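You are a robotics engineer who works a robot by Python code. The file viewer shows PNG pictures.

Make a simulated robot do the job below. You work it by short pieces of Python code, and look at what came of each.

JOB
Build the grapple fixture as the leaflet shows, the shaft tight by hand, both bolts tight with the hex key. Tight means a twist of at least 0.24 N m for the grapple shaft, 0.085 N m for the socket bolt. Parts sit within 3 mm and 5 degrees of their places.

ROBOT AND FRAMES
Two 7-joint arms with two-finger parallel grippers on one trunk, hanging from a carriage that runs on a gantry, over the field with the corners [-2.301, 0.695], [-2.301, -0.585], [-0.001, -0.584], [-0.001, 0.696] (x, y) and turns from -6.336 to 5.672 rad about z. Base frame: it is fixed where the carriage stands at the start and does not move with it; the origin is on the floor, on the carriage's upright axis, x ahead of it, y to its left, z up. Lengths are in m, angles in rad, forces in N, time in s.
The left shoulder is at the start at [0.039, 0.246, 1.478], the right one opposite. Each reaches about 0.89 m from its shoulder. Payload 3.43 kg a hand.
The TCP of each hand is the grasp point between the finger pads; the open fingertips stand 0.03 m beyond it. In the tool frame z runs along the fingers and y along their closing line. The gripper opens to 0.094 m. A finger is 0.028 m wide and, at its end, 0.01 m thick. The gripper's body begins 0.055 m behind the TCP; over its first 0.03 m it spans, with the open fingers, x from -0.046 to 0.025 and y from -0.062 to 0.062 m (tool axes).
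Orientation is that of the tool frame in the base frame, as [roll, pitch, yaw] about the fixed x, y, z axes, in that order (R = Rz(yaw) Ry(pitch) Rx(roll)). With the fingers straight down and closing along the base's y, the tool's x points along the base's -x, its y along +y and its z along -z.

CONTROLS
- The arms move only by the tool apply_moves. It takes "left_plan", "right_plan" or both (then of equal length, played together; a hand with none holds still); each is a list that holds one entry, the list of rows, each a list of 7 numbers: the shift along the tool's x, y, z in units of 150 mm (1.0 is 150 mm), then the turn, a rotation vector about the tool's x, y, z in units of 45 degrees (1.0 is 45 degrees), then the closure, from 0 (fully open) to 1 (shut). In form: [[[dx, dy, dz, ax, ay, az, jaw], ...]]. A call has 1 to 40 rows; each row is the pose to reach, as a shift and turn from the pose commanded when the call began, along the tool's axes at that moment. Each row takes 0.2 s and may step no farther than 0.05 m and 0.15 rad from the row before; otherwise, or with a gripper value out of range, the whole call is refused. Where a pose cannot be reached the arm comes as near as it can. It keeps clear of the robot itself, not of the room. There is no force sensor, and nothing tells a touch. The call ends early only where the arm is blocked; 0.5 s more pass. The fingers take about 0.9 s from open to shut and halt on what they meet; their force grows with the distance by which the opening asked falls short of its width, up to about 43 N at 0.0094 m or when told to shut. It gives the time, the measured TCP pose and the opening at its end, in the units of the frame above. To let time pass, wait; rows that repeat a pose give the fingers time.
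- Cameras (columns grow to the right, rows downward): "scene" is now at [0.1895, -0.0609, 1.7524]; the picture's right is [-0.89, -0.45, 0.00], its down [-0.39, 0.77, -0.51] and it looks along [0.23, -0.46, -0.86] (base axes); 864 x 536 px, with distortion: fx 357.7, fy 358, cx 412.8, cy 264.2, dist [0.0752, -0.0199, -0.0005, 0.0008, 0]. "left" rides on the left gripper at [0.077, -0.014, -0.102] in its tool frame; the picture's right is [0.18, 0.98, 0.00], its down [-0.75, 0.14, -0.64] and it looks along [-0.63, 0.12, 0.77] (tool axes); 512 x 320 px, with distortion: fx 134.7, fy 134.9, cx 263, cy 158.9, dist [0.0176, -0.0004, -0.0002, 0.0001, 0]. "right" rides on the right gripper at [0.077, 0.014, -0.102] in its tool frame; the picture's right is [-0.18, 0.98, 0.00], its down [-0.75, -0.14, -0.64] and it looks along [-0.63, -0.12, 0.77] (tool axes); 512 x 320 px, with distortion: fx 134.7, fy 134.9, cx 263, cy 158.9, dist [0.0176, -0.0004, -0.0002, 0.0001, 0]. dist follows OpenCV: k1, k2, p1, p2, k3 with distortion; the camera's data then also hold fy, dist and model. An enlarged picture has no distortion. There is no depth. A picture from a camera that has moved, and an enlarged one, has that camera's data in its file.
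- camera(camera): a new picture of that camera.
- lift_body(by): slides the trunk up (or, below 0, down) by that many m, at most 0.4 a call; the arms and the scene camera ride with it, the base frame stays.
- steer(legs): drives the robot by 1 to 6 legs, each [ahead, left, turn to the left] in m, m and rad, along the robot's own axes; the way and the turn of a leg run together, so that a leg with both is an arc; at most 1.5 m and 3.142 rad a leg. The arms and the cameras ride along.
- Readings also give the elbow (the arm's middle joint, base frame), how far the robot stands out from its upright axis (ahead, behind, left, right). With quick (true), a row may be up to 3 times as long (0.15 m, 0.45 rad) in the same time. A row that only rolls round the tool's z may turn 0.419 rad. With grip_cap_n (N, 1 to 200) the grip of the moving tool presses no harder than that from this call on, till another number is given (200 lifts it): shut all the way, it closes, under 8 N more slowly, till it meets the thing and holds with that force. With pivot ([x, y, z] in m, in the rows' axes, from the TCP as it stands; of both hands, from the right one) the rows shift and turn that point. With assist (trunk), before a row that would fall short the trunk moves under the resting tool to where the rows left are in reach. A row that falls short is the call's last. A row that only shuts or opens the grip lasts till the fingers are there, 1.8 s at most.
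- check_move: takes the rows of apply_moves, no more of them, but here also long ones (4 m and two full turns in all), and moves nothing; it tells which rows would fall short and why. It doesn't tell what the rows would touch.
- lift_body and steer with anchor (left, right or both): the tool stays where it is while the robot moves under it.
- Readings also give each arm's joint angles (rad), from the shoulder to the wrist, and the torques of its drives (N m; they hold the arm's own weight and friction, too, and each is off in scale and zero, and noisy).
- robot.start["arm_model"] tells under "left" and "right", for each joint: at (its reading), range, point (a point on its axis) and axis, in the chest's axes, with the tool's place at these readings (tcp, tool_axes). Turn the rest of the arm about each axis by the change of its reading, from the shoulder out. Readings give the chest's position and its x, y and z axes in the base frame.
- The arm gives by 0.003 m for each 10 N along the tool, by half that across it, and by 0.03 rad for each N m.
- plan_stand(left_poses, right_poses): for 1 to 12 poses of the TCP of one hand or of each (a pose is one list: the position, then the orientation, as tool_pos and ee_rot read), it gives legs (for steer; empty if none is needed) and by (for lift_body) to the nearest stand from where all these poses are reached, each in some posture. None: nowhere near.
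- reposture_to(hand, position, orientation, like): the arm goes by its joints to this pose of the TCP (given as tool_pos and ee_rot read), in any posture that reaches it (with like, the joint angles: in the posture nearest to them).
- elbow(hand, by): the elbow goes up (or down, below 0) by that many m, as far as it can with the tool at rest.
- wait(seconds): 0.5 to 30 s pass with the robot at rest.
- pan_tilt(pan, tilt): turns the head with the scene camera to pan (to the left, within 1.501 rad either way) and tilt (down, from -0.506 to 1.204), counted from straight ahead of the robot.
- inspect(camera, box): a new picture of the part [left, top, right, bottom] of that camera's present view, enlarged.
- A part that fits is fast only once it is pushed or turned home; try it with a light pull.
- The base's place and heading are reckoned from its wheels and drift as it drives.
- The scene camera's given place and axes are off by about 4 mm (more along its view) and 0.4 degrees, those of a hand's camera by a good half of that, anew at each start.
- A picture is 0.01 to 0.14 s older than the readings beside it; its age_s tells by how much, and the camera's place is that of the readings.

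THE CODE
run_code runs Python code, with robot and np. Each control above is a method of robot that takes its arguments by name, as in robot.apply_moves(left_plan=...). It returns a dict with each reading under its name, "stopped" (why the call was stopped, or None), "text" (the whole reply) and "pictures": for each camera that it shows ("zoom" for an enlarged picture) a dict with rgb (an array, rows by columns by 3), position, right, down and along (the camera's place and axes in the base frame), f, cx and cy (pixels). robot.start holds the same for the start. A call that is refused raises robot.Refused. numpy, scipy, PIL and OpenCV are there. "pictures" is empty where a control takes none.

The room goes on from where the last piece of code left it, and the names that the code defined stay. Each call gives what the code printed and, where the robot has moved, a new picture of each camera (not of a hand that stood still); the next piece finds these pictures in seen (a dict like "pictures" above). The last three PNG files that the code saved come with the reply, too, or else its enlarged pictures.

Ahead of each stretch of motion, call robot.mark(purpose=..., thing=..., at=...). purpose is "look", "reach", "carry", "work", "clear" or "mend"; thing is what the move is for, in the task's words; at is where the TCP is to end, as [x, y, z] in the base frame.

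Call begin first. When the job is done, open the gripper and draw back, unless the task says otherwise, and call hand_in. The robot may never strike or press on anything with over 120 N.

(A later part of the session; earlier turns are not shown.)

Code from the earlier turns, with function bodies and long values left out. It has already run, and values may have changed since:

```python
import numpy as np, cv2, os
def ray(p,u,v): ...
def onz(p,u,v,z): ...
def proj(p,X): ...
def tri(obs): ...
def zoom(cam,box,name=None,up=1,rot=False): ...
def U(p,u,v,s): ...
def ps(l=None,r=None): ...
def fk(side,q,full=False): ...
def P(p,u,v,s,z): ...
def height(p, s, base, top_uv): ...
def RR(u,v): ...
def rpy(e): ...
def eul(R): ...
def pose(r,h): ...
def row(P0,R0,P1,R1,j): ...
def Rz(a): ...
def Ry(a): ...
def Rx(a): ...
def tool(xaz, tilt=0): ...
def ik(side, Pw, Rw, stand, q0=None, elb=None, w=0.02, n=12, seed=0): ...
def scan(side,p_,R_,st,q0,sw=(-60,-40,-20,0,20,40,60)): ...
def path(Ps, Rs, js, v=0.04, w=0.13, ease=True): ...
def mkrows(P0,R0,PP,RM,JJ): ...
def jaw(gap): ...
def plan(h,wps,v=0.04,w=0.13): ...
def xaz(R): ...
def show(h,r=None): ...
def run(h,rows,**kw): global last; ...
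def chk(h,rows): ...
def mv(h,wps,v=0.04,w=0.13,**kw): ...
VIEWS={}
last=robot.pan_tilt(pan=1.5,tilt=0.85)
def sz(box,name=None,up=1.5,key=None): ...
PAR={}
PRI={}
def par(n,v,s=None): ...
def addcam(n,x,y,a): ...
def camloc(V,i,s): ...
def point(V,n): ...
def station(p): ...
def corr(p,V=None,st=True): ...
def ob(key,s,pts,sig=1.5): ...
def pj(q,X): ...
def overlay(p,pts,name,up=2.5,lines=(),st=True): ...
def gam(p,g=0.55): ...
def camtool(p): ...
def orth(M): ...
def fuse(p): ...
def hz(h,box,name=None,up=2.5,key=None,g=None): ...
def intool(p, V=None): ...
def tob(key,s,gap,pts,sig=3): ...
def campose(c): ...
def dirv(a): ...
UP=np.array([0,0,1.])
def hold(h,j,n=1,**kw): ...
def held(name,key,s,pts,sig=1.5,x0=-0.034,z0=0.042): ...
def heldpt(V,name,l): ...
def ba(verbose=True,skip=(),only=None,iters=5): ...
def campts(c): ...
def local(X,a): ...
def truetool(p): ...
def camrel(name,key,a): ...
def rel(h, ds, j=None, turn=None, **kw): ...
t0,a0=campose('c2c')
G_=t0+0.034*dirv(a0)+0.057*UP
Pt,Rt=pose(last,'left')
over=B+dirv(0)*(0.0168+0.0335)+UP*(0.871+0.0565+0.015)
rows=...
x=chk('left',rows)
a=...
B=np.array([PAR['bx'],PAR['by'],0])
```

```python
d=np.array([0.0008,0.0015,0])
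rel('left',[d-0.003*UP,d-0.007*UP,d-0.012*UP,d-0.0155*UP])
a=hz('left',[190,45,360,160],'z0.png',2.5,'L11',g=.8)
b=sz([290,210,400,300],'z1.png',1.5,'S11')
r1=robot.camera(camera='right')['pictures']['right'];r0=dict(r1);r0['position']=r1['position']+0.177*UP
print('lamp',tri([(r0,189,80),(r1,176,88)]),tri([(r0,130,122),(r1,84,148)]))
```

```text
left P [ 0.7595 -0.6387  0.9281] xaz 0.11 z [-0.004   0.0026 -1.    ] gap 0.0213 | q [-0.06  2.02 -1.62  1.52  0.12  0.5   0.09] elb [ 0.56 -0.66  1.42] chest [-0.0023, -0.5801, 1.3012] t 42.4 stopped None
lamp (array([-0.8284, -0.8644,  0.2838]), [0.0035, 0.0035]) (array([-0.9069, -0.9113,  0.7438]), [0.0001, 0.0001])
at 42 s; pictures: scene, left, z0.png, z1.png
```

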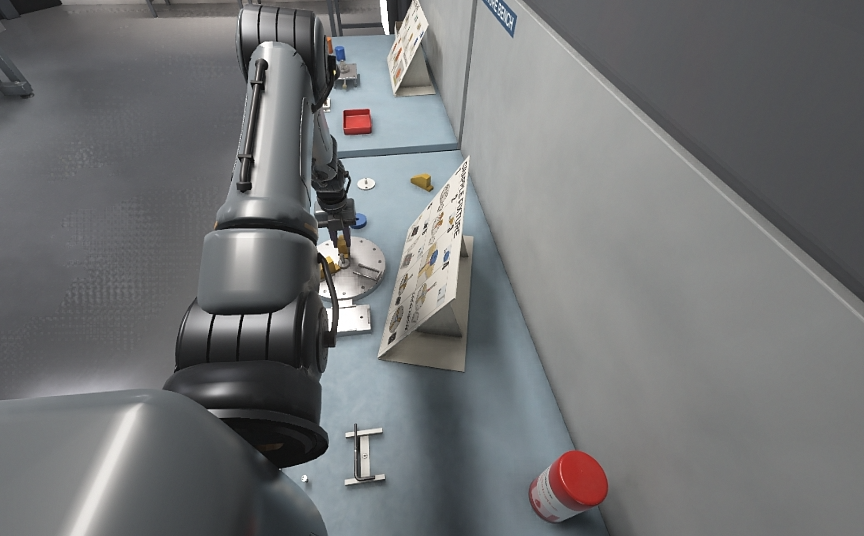

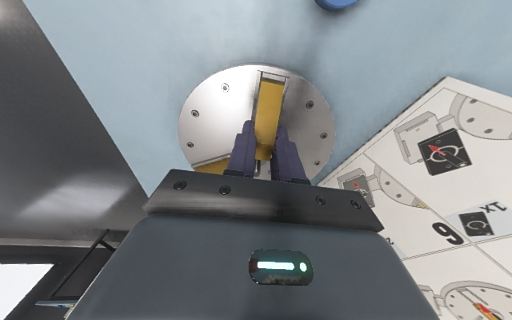

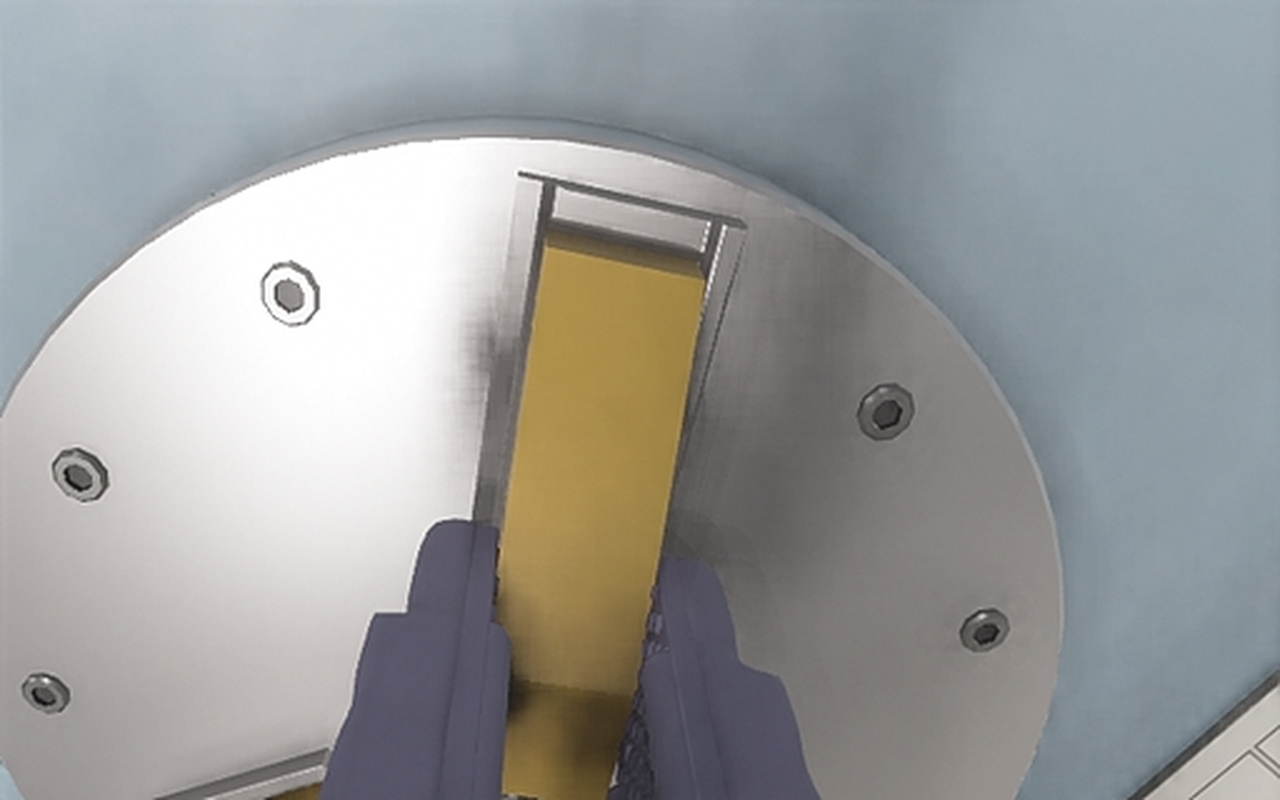

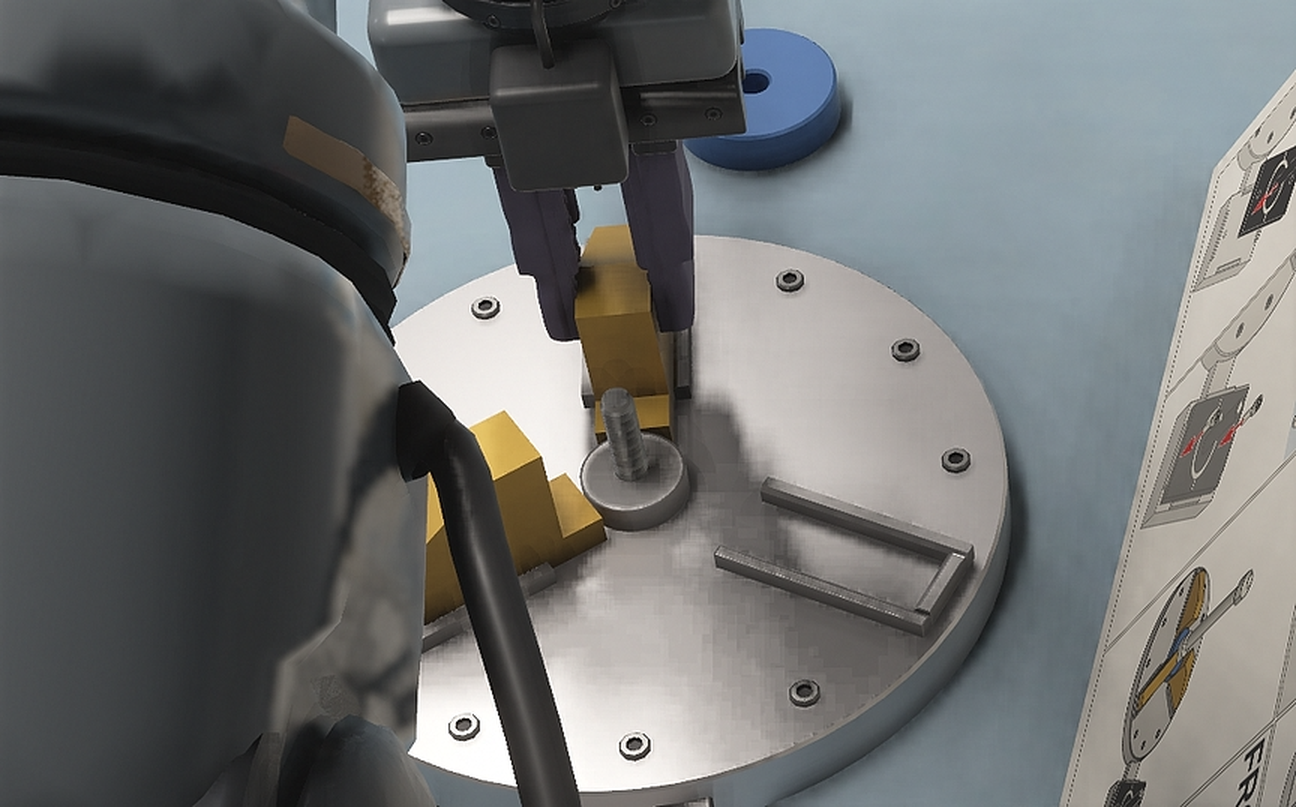

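```python
ob('L11',2.5,{('s',30):(289,296),('s',60):(78,477),('s',90):(44,694),('s',330):(886,413),('s',300):(986,632)})
ba(only=('c1','col','zt','b'));B=np.array([PAR['bx'],PAR['by'],0]);o=camrel('h2','L11',0)
t1,a1=campose('c1');cen=t1+0.041*dirv(a1);print(cen,a1)
for az in (-38,-33):
  for cz in (1.14,1.12):
    T=cen-0.017*dirv(az)+0.031*UP
    st=(-0.002,-0.5805,cz,-92.9)
    q,e1,e2,pts=ik('left',T,tool(az,63),st,q0=np.array([0.3,1.5,-1.5,0.5,0,0.4,-0.5]),elb=[0,0,1])
    print(az,cz,T,q.round(2),round(e1,4),pts[3].round(3),pts[4].round(3),pts[5].round(3))
Pt,Rt=pose(last,'left')
wps=[(Pt+0.035*UP,tool(0),jaw(.048)),([0.80,-0.71,0.975],tool(-25,8),jaw(.08)),([0.88,-0.78,0.965],tool(-33,35),0),([0.95,-0.825,0.935],tool(-33,55),0)]
x=chk('left',plan('left',wps,v=0.035))
```

```text
rms 0.43 worst [('L2cam2', 0.0544, array([-0.5, -1.3])), ('L1far', ('c1', 5, 1), array([ 1.2, -0. ])), ('L2base', ('s', 60), array([ 1.2, -0.6])), ('L4cam2', ('c2c', 4, 1), array([-1.1,  0.4]))]
zt 0.8514(0.6); bx 0.7086(0.2); by -0.6392(0.2); byaw 0.0015(1.3); c1x 1.0202(0.7); c1y -0.9222(0.8); c1a 0.7425(3.7); colx 0.8916(0.5); coly -0.6756(0.4); colz 0.8671(0.8)
toe [0.0163 0.0002 0.8728] end [0.0982 0.0003 0.8718] tool [ 0.7583 -0.639   0.9289] z [-0.0037  0.0021 -1.    ]
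[ 1.0504 -0.8945  0.8514] 42.540980864070406
-38 1.14 [ 1.037  -0.884   0.8824] [ 0.42  1.45 -1.42  0.34  0.21  0.27 -0.74] 0.0002 [ 0.572 -0.683  1.075] [ 0.836 -0.745  0.989] [ 0.903 -0.78   0.969]
-38 1.12 [ 1.037  -0.884   0.8824] [ 1.19  1.48 -2.55  0.39  0.36  0.18 -0.4 ] 0.0 [ 0.576 -0.685  1.078] [ 0.842 -0.738  0.992] [ 0.904 -0.78   0.969]
-33 1.14 [ 1.0362 -0.8852  0.8824] [ 1.29  1.48 -2.55  0.48  0.23  0.1  -0.47] 0.0 [ 0.575 -0.689  1.102] [ 0.832 -0.756  0.998] [ 0.894 -0.793  0.969]
-33 1.12 [ 1.0362 -0.8852  0.8824] [-1.13  1.69 -0.25  0.55  0.27  0.06 -0.35] 0.0001 [ 0.577 -0.692  1.106] [ 0.833 -0.755  1.   ] [ 0.894 -0.793  0.969]
12 rows: every row is in reach
at 42 s; pictures: scene
```

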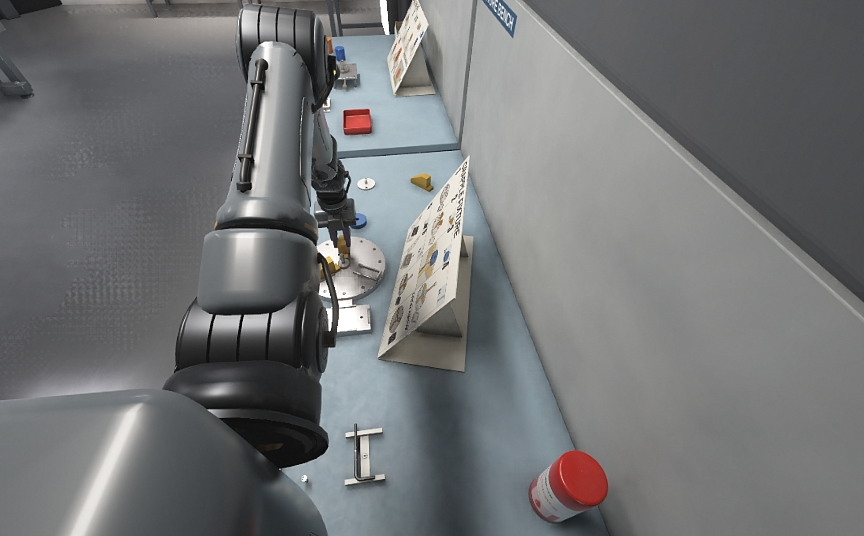

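```python
Pt,Rt=pose(last,'left')
robot.mark(purpose='clear',thing='cam in the far slot',at=(Pt+0.035*UP).tolist())
hold('left',jaw(.048))
robot.mark(purpose='reach',thing='third cam',at=[1.036,-0.885,0.882])
Pt,Rt=pose(last,'left')
wps=[(Pt+0.035*UP,tool(0),jaw(.048)),([0.80,-0.71,0.975],tool(-25,8),jaw(.08)),([0.88,-0.78,0.965],tool(-33,35),0),([0.95,-0.825,0.935],tool(-33,55),0)]
mv('left',wps,v=0.035)
```

```text
left P [ 0.758  -0.6365  0.9273] xaz 0.11 z [-0.004   0.0026 -1.    ] gap 0.0481 | q [-0.06  2.02 -1.62  1.52  0.12  0.49  0.09] elb [ 0.56 -0.66  1.42] chest [-0.0021, -0.58, 1.3011] t 43.9 stopped None
left P [ 0.9511 -0.8274  0.9354] xaz -33.23 z [ 0.6853 -0.4447 -0.5768] gap 0.0919 | q [-0.11  1.66 -1.3   1.    0.3  -0.18 -0.49] elb [ 0.58 -0.66  1.3 ] chest [-0.0019, -0.58, 1.3011] t 46.8 stopped None
at 47 s; pictures: scene, left
```

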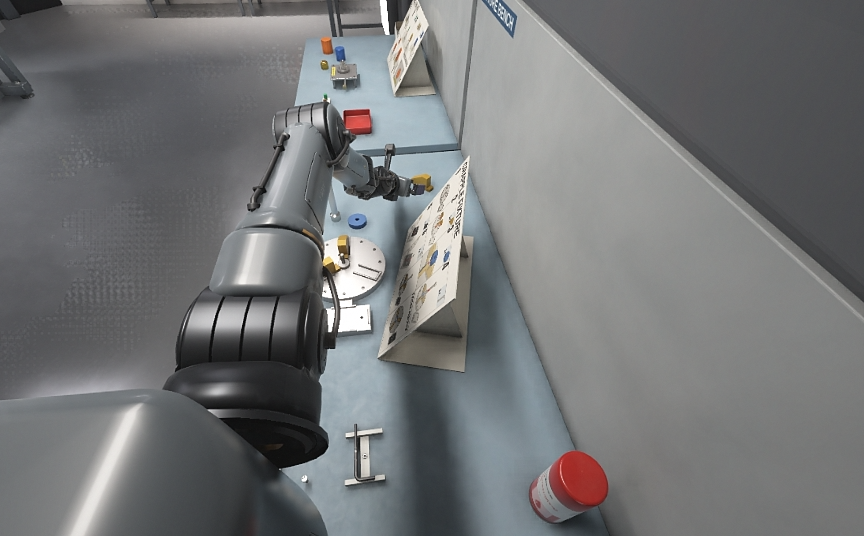

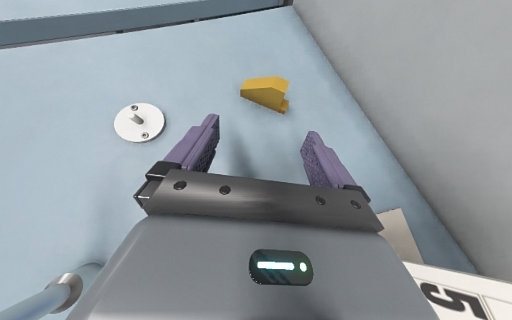

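```python
last=robot.lift_body(by=-0.16,anchor='left');show('left');print(last['right_tool_pos'])
a=hz('left',[220,65,310,121],'z0.png',2.5,'L12')
overlay(a,[],'z1.png',2.5,campts('c1'))
```

```text
left P [ 0.9511 -0.8278  0.9358] xaz -33.29 z [ 0.6863 -0.4463 -0.5743] gap 0.0919 | q [-0.12  2.06 -1.39  1.28  0.34 -0.11 -0.34] elb [ 0.55 -0.67  1.27] chest [-0.0023, -0.5803, 1.1447] t 49.6 stopped None
[-0.3574, -0.8782, 0.8153]
at 50 s; pictures: scene, right, z0.png, z1.png
```

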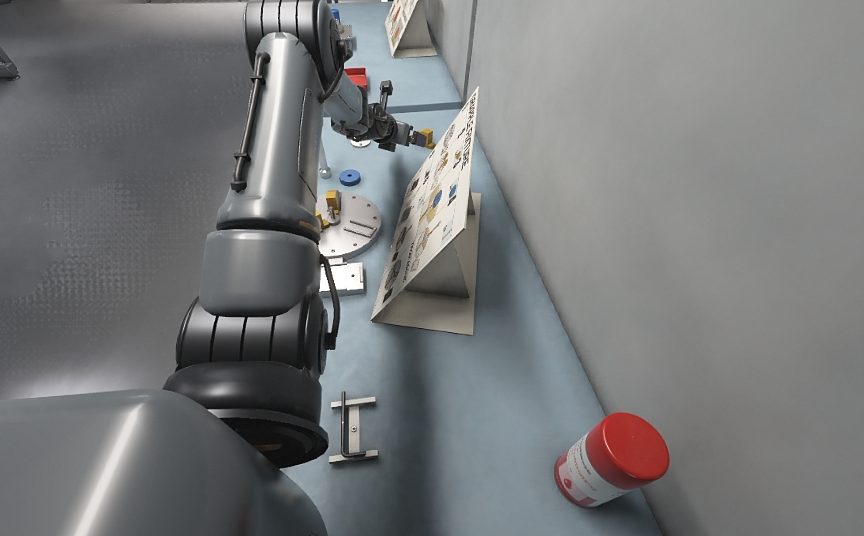

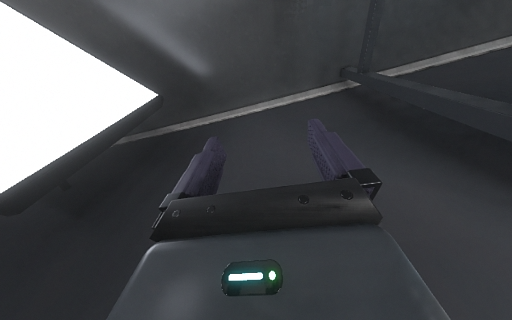

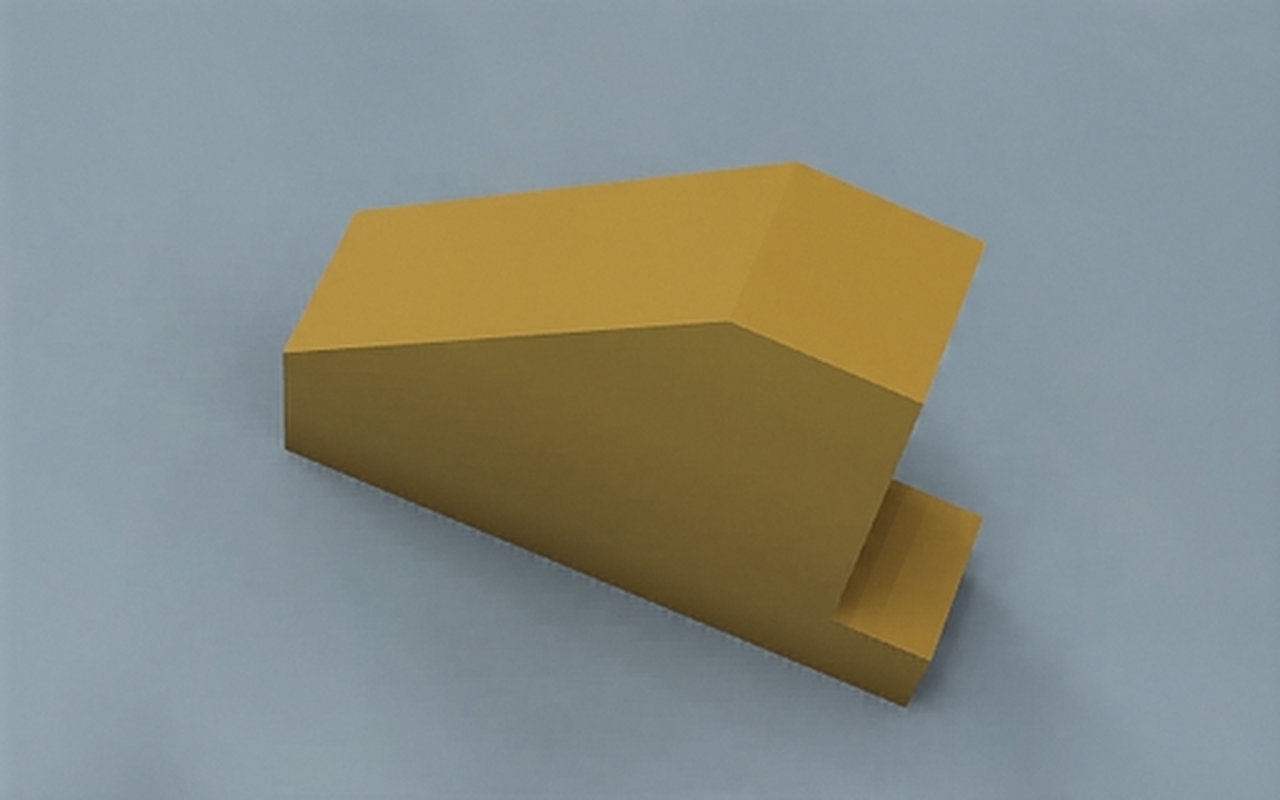

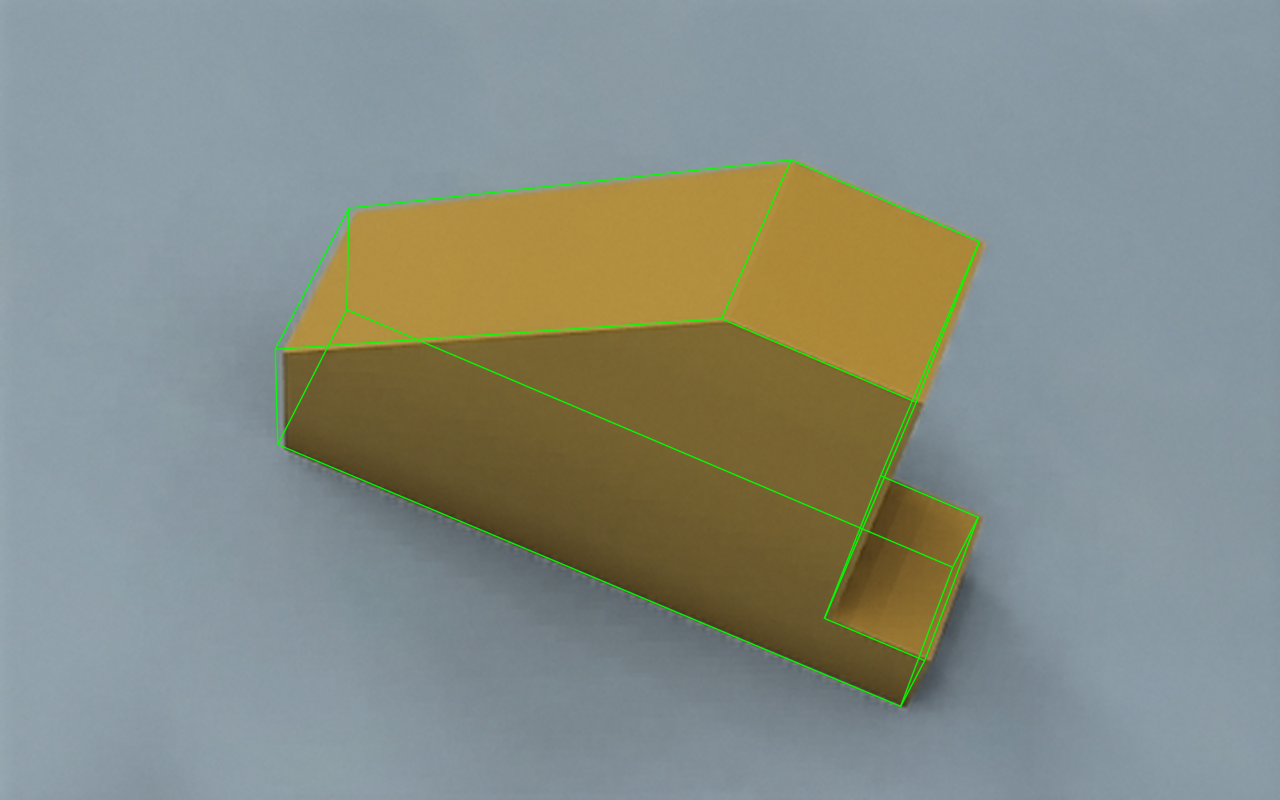

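```python
ob('L12',2.5,{('c1',0,1):(906,708),('c1',1,1):(931,661),('c1',1,-1):(982,519),('c1',3,1):(922,404),('c1',3,-1):(984,243),('c1',4,1):(730,321),('c1',4,-1):(797,162),('c1',5,1):(283,353),('c1',5,-1):(355,212),('c1',6,1):(285,449)})
ba(only=('c1','zt'))
t1,a1=campose('c1');cen=t1+0.041*dirv(a1);az=a1+15-90
T=cen-0.0168*dirv(az)+0.0288*UP;print(cen,az,T)
rows=plan('left',[(T-0.03*dirv(az)+0.018*UP,tool(az,62),0),(T,tool(az,63),0)],v=0.025)
x=chk('left',rows)
if 'short' not in x['text']:
    run('left',rows)
    a=hz('left',[180,85,350,191],'z0.png',2.5,'L13')
    overlay(a,[],'z1.png',2.5,campts('c1'))
```

```text
rms 0.43 worst [('L2cam2', 0.0544, array([-0.4, -1.3])), ('L2base', ('s', 60), array([ 1.2, -0.5])), ('L1far', ('c1', 5, 1), array([ 1.1, -0.2])), ('L1far', ('c1', 3, 1), array([-1.1,  0.1]))]
zt 0.8511(0.6); c1x 1.0202(0.5); c1y -0.9228(0.5); c1a 0.7444(2.3)
[ 1.0503 -0.895   0.8511] -32.348283598758165 [ 1.0361 -0.886   0.8799]
6 rows: every row is in reach
left P [ 1.0344 -0.8852  0.8806] xaz -32.72 z [ 0.7557 -0.4741 -0.4518] gap 0.0919 | q [ 0.    1.49 -0.81  0.52  0.04  0.11 -0.92] elb [ 0.58 -0.67  1.1 ] chest [-0.0024, -0.5801, 1.1446] t 51.4 stopped None
at 51 s; pictures: scene, left, z0.png, z1.png
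```

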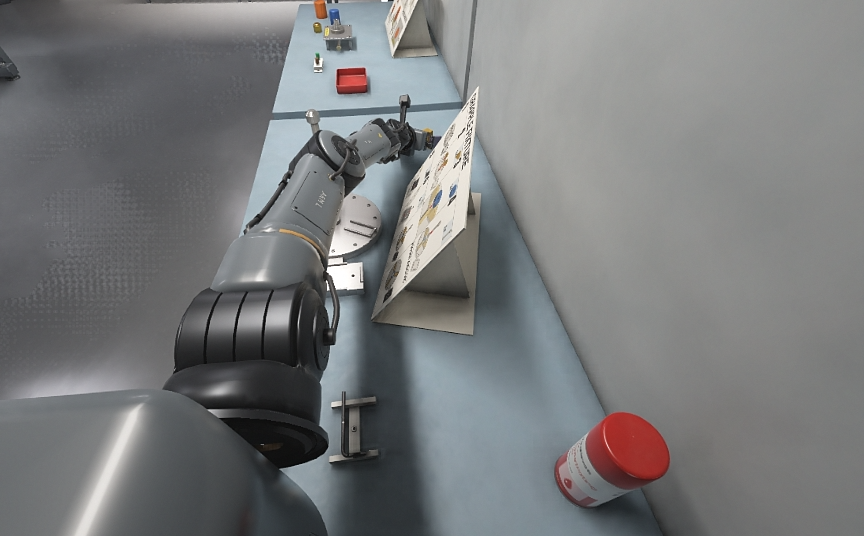

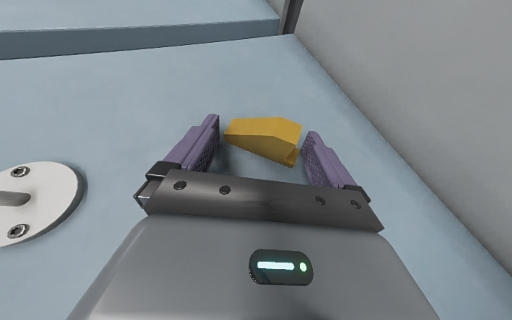

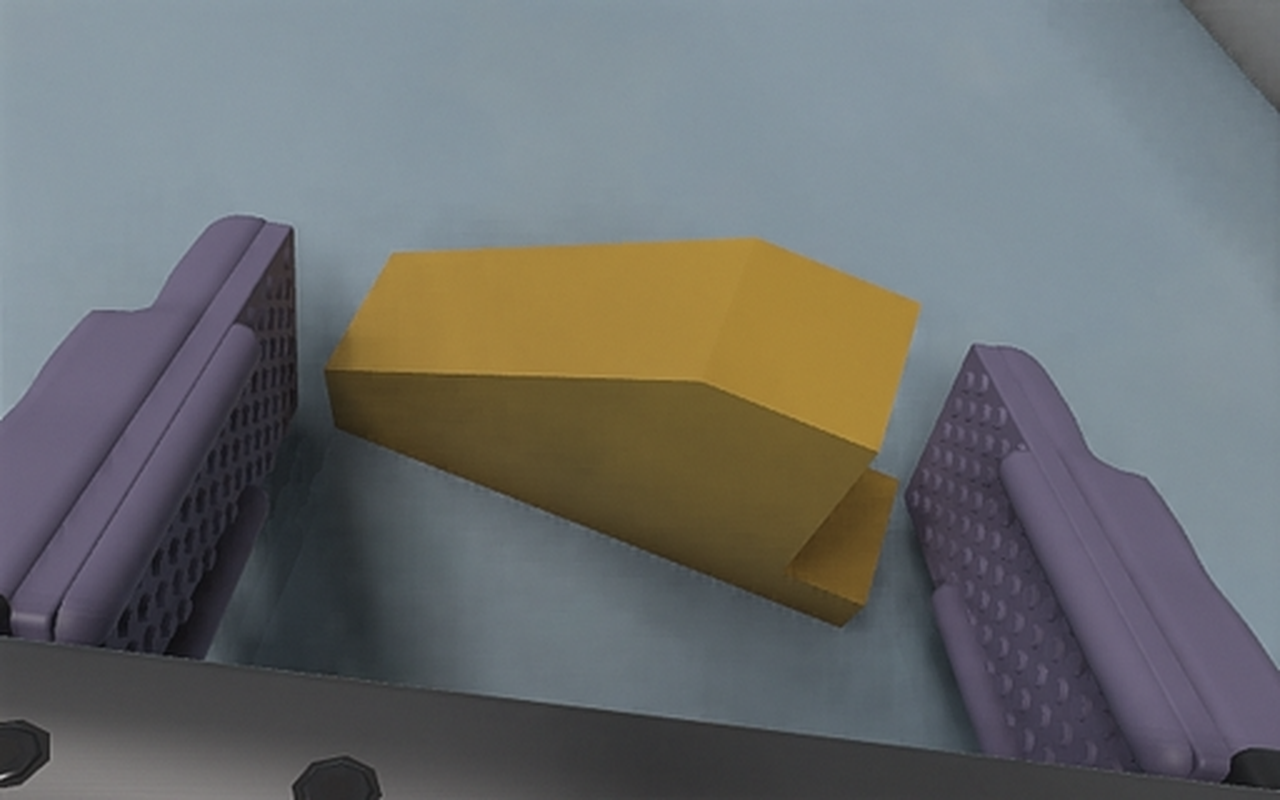

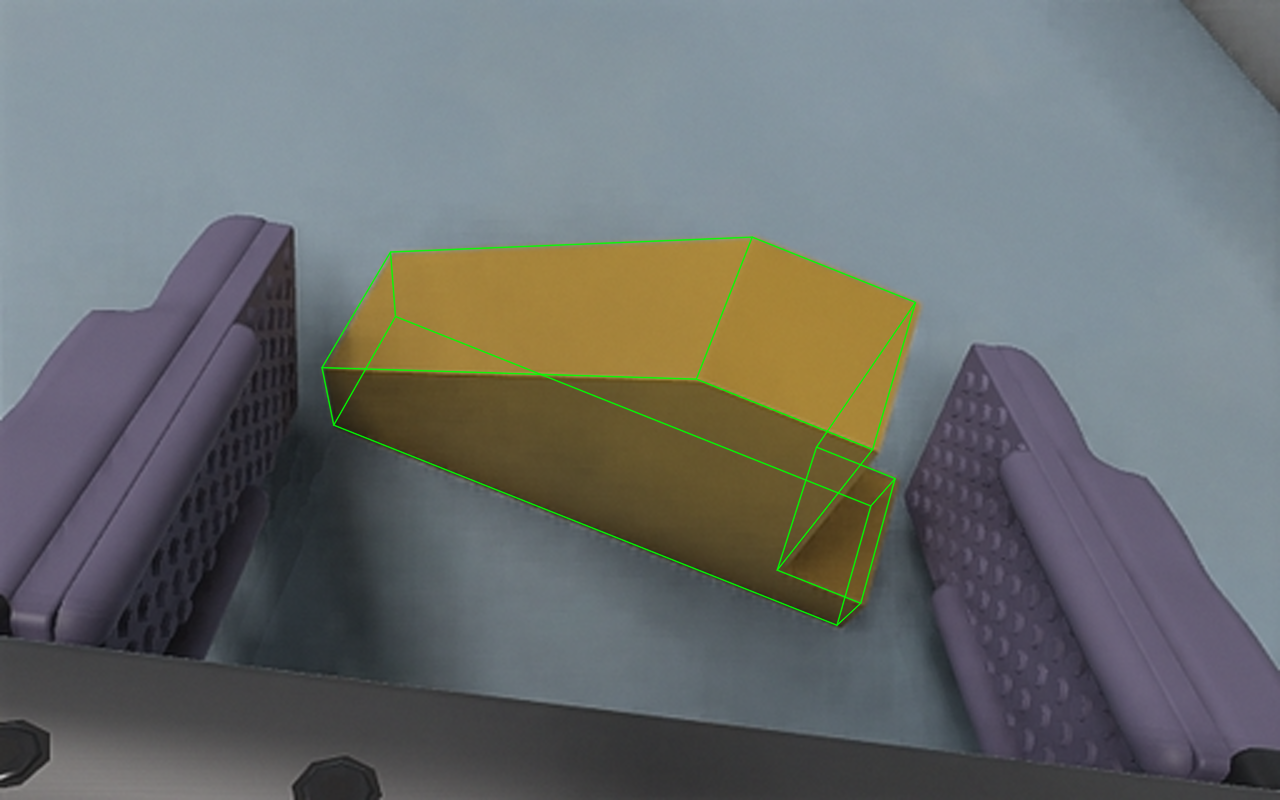

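```python
Pt,Rt=pose(last,'left')
for n in (('c1',5,1),('c1',6,1),('c1',1,-1),('c1',0,-1)): print(n,Rt.T@(point(PAR,n)-Pt))
d=0.002*dirv(az)-0.001*UP
rel('left',[d,d],j=[0,1.0])
a=hz('left',[180,85,350,191],'z0.png',2.5,'L14')
```

```text
('c1', 5, 1) [-0.004  -0.0424  0.0231]
('c1', 6, 1) [-0.018  -0.0424  0.0302]
('c1', 1, -1) [-0.0091  0.0423  0.0254]
('c1', 0, -1) [-0.0178  0.0424  0.0298]
left P [ 1.0371 -0.8863  0.8788] xaz -31.91 z [ 0.7549 -0.4779 -0.4491] gap 0.0838 | q [ 0.05  1.47 -0.8   0.48  0.03  0.13 -0.97] elb [ 0.58 -0.68  1.09] chest [-0.0024, -0.5802, 1.1446] t 52.6 stopped None
at 53 s; pictures: scene, left, z0.png
```

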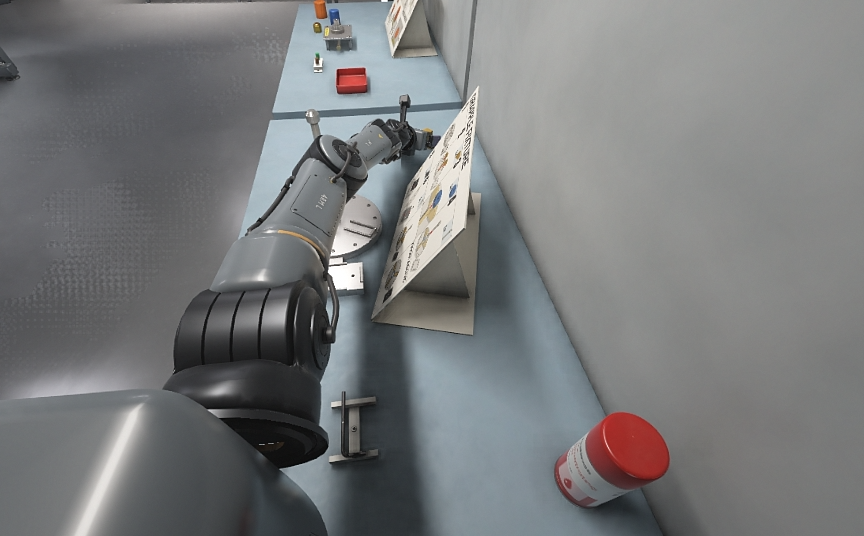

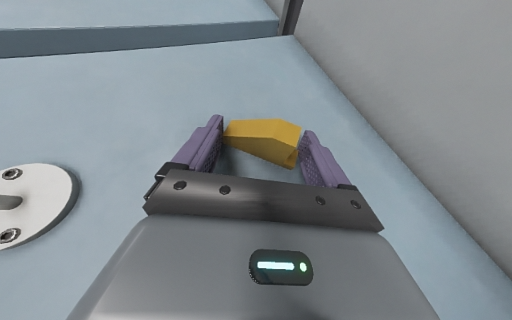

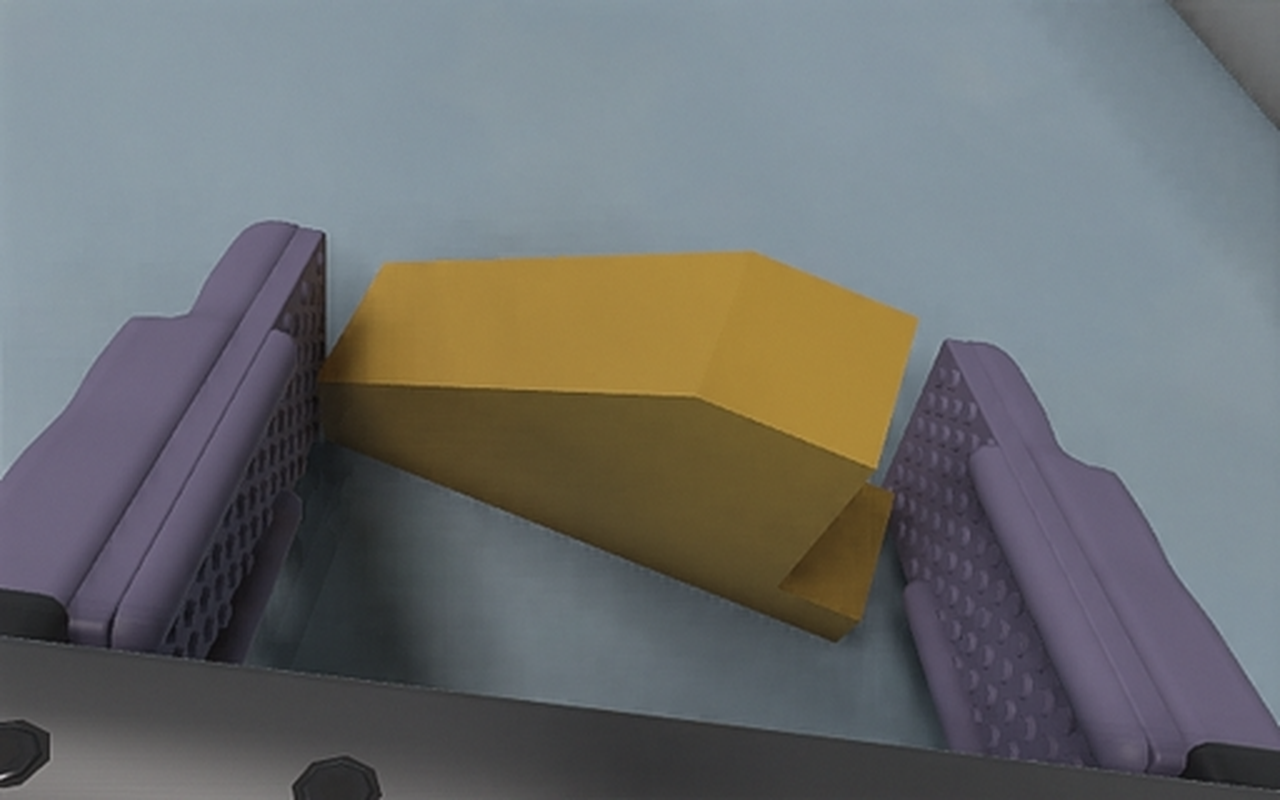

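```python
Pt,Rt=pose(last,'left');Rn=Rz(7)@Rt
Tn=np.array([0.891,-0.771,Pt[2]+0.0003])
robot.mark(purpose='carry',thing='third cam, nearer',at=Tn.tolist())
rows=plan('left',[(Pt+0.008*UP-0.003*dirv(az),Rt),([0.97,-0.812,Pt[2]+0.014],Rz(4)@Rt),(Tn+0.007*UP+[0.004,0,0],Rn),(Tn,Rn)],v=0.025)
x=chk('left',rows)
if 'short' not in x['text']:
    run('left',rows)
    a=hz('left',[180,85,350,191],'z0.png',2.5,'L15')
```

```text
9 rows: every row is in reach
left P [ 0.8895 -0.7707  0.8787] xaz -25.32 z [ 0.8032 -0.3863 -0.4536] gap 0.0838 | q [-0.3   2.06 -1.43  1.59  0.46 -0.62 -0.27] elb [ 0.55 -0.69  1.27] chest [-0.0029, -0.5816, 1.1439] t 55.0 stopped None
at 55 s; pictures: scene, left, z0.png
```

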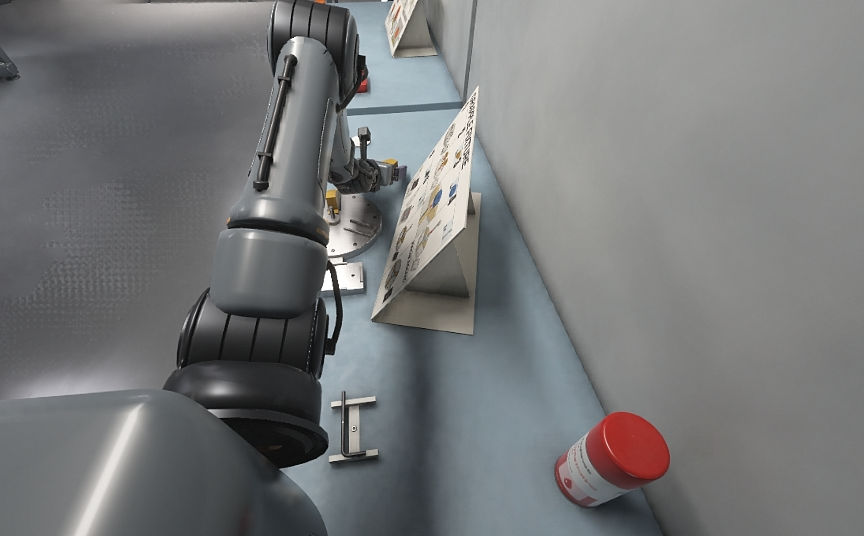

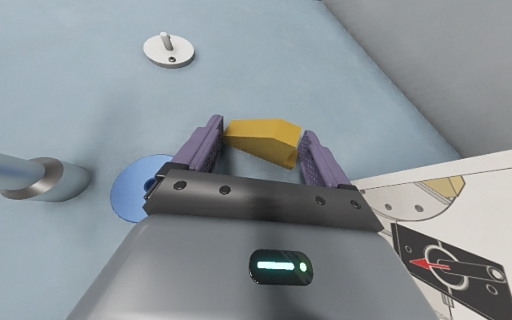

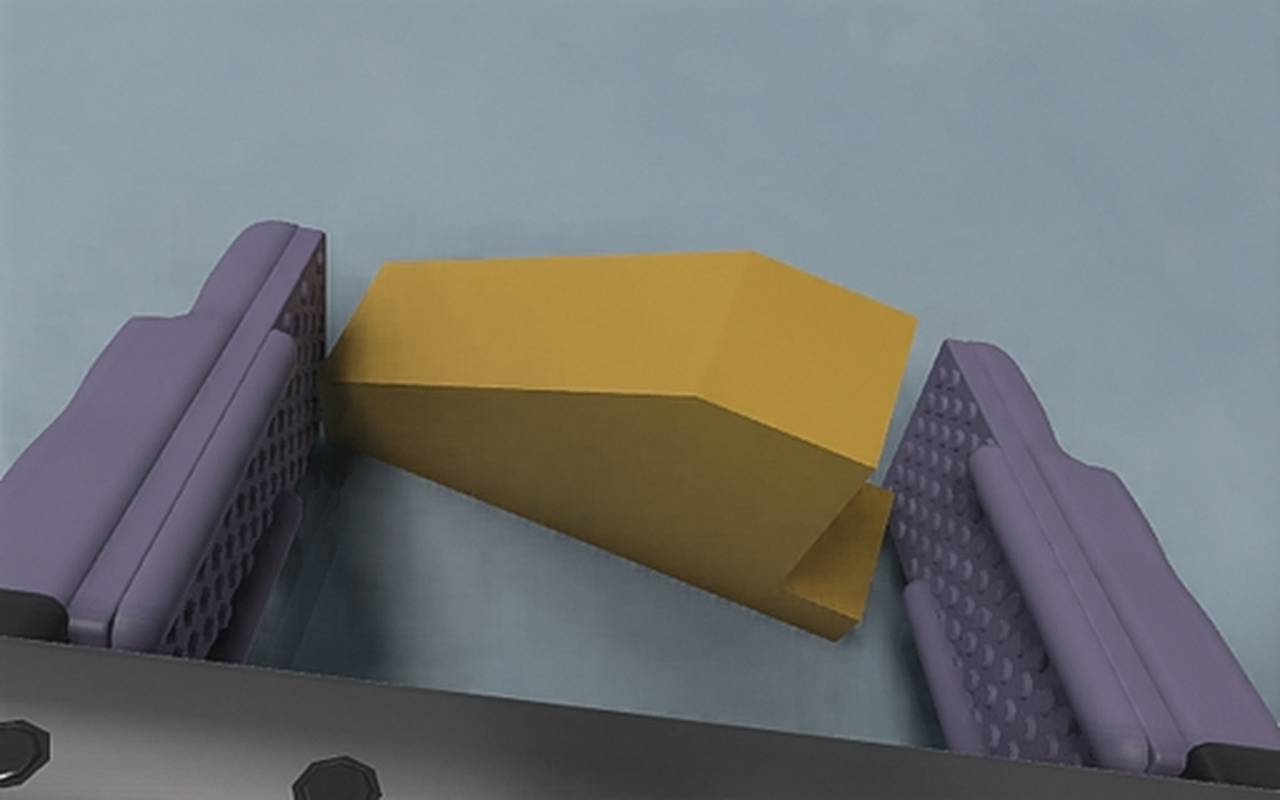

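```python
addcam('c1b',0.881,-0.811,49.7)
ob('L15',2.5,{('c1b',0,1):(837,643),('c1b',1,1):(861,621),('c1b',1,-1):(893,492),('c1b',3,1):(877,468),('c1b',3,-1):(918,318),('c1b',4,1):(697,397),('c1b',4,-1):(754,251),('c1b',5,-1):(384,264)},sig=2)
ba(only=('c1b','zt'))
t1,a1=campose('c1b');G_=t1+0.034*dirv(a1)+0.057*UP;print(G_,a1)
robot.mark(purpose='clear',thing='third cam, set down',at=[0.895,-0.778,0.93])
hold('left',0)
Pt,Rt=pose(last,'left')
robot.mark(purpose='reach',thing='third cam, from above',at=G_.tolist())
rows=plan('left',[(Pt+0.025*UP,tool(-25,52),0),(G_+0.035*UP+[-0.005,0.002,0],tool(-15,20),0),(G_+0.036*UP,tool(a1-12,2),jaw(.055)),(G_+0.022*UP,tool(a1),jaw(.05)),(G_,tool(a1),jaw(.05))],v=0.03,w=0.14)
x=chk('left',rows)
if 'short' not in x['text']:
    run('left',rows)
    a=hz('left',[190,60,360,175],'z0.png',2.5,'L16',g=.7)
    overlay(gam(a,.7),[],'z0.png',2.5,campts('c1b'))
```

```text
rms 0.44 worst [('L2cam2', 0.0544, array([-0.4, -1.4])), ('L15', ('c1b', 0, 1), array([-0.3, -1.4])), ('L2base', ('s', 60), array([ 1.2, -0.6])), ('L1far', ('c1', 5, 1), array([ 1.1, -0.2]))]
zt 0.8512(0.5); c1bx 0.8773(0.6); c1by -0.8090(0.5); c1ba 0.8659(4.1)
[ 0.8993 -0.7831  0.9082] 49.61313621337797
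left P [ 0.8894 -0.7708  0.8786] xaz -25.50 z [ 0.8079 -0.3846 -0.4465] gap 0.0937 | q [-0.3   2.06 -1.43  1.59  0.46 -0.63 -0.27] elb [ 0.56 -0.69  1.27] chest [-0.0029, -0.5816, 1.1439] t 55.7 stopped None
16 rows: every row is in reach
left P [ 0.9014 -0.7826  0.9092] xaz 49.90 z [-0.0015  0.0038 -1.    ] gap 0.0498 | q [-0.52  1.9  -0.92  0.68 -0.27  1.16  0.87] elb [ 0.56 -0.71  1.21] chest [-0.0019, -0.5799, 1.1422] t 60.0 stopped None
at 60 s; pictures: scene, left, z0.png
```

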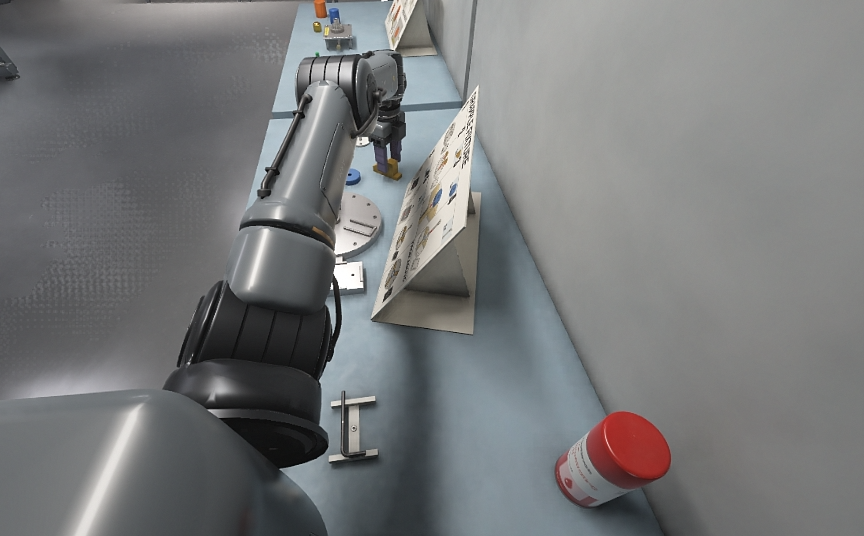

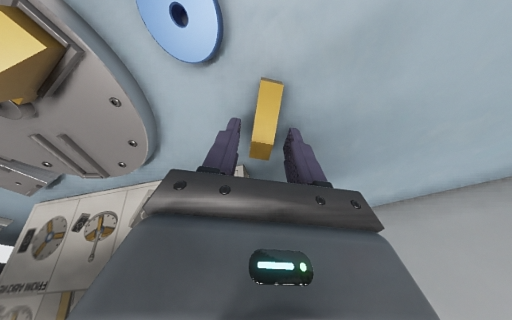

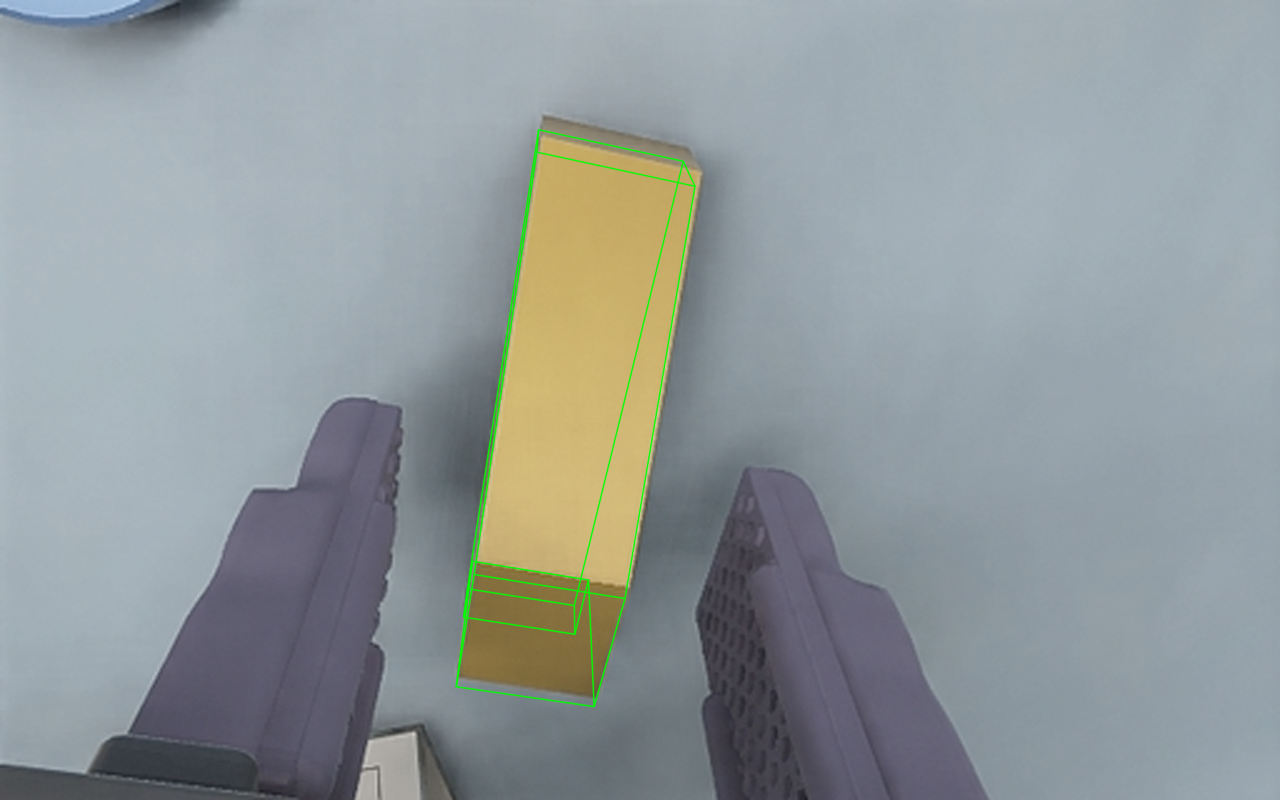

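```python
c=hz('left',[115,0,245,81],'z2.png',2.5,'L16col')
hold('left',1.0)
assert 0.0195<last['left_finger_gap']<0.0225
Pt,Rt=pose(last,'left');B=np.array([PAR['bx'],PAR['by'],0])
over=B+dirv(240)*(0.0168+0.0335)+UP*(0.871+0.058+0.015);print(over)
robot.mark(purpose='carry',thing='third cam to the last slot',at=(over-0.015*UP).tolist())
rows=plan('left',[(Pt+0.012*UP,tool(49)),(Pt+[-0.02,0.008,0.042],tool(28)),([0.785,-0.735,0.957],tool(-40)),([0.705,-0.70,0.955],tool(-100)),(over,tool(-120))],v=0.028,w=0.14)
x=chk('left',rows)
if 'short' not in x['text']:
    run('left',rows)
    a=hz('left',[190,45,360,160],'z0.png',2.5,'L17',g=.8)
```

```text
left P [ 0.9013 -0.7826  0.9091] xaz 49.90 z [-0.0015  0.0038 -1.    ] gap 0.021 | q [-0.52  1.9  -0.92  0.69 -0.27  1.16  0.87] elb [ 0.56 -0.71  1.21] chest [-0.002, -0.5799, 1.1422] t 61.2 stopped None
[ 0.6834 -0.6829  0.944 ]
23 rows: every row is in reach
left P [ 0.6838 -0.6821  0.9432] xaz -120.03 z [-0.0001 -0.0034 -1.    ] gap 0.021 | q [-0.61  2.55 -1.65  1.91  0.79  0.52 -1.66] elb [ 0.45 -0.8   1.36] chest [-0.0021, -0.5798, 1.1418] t 66.2 stopped None
at 66 s; pictures: scene, left, z2.png, z0.png
```

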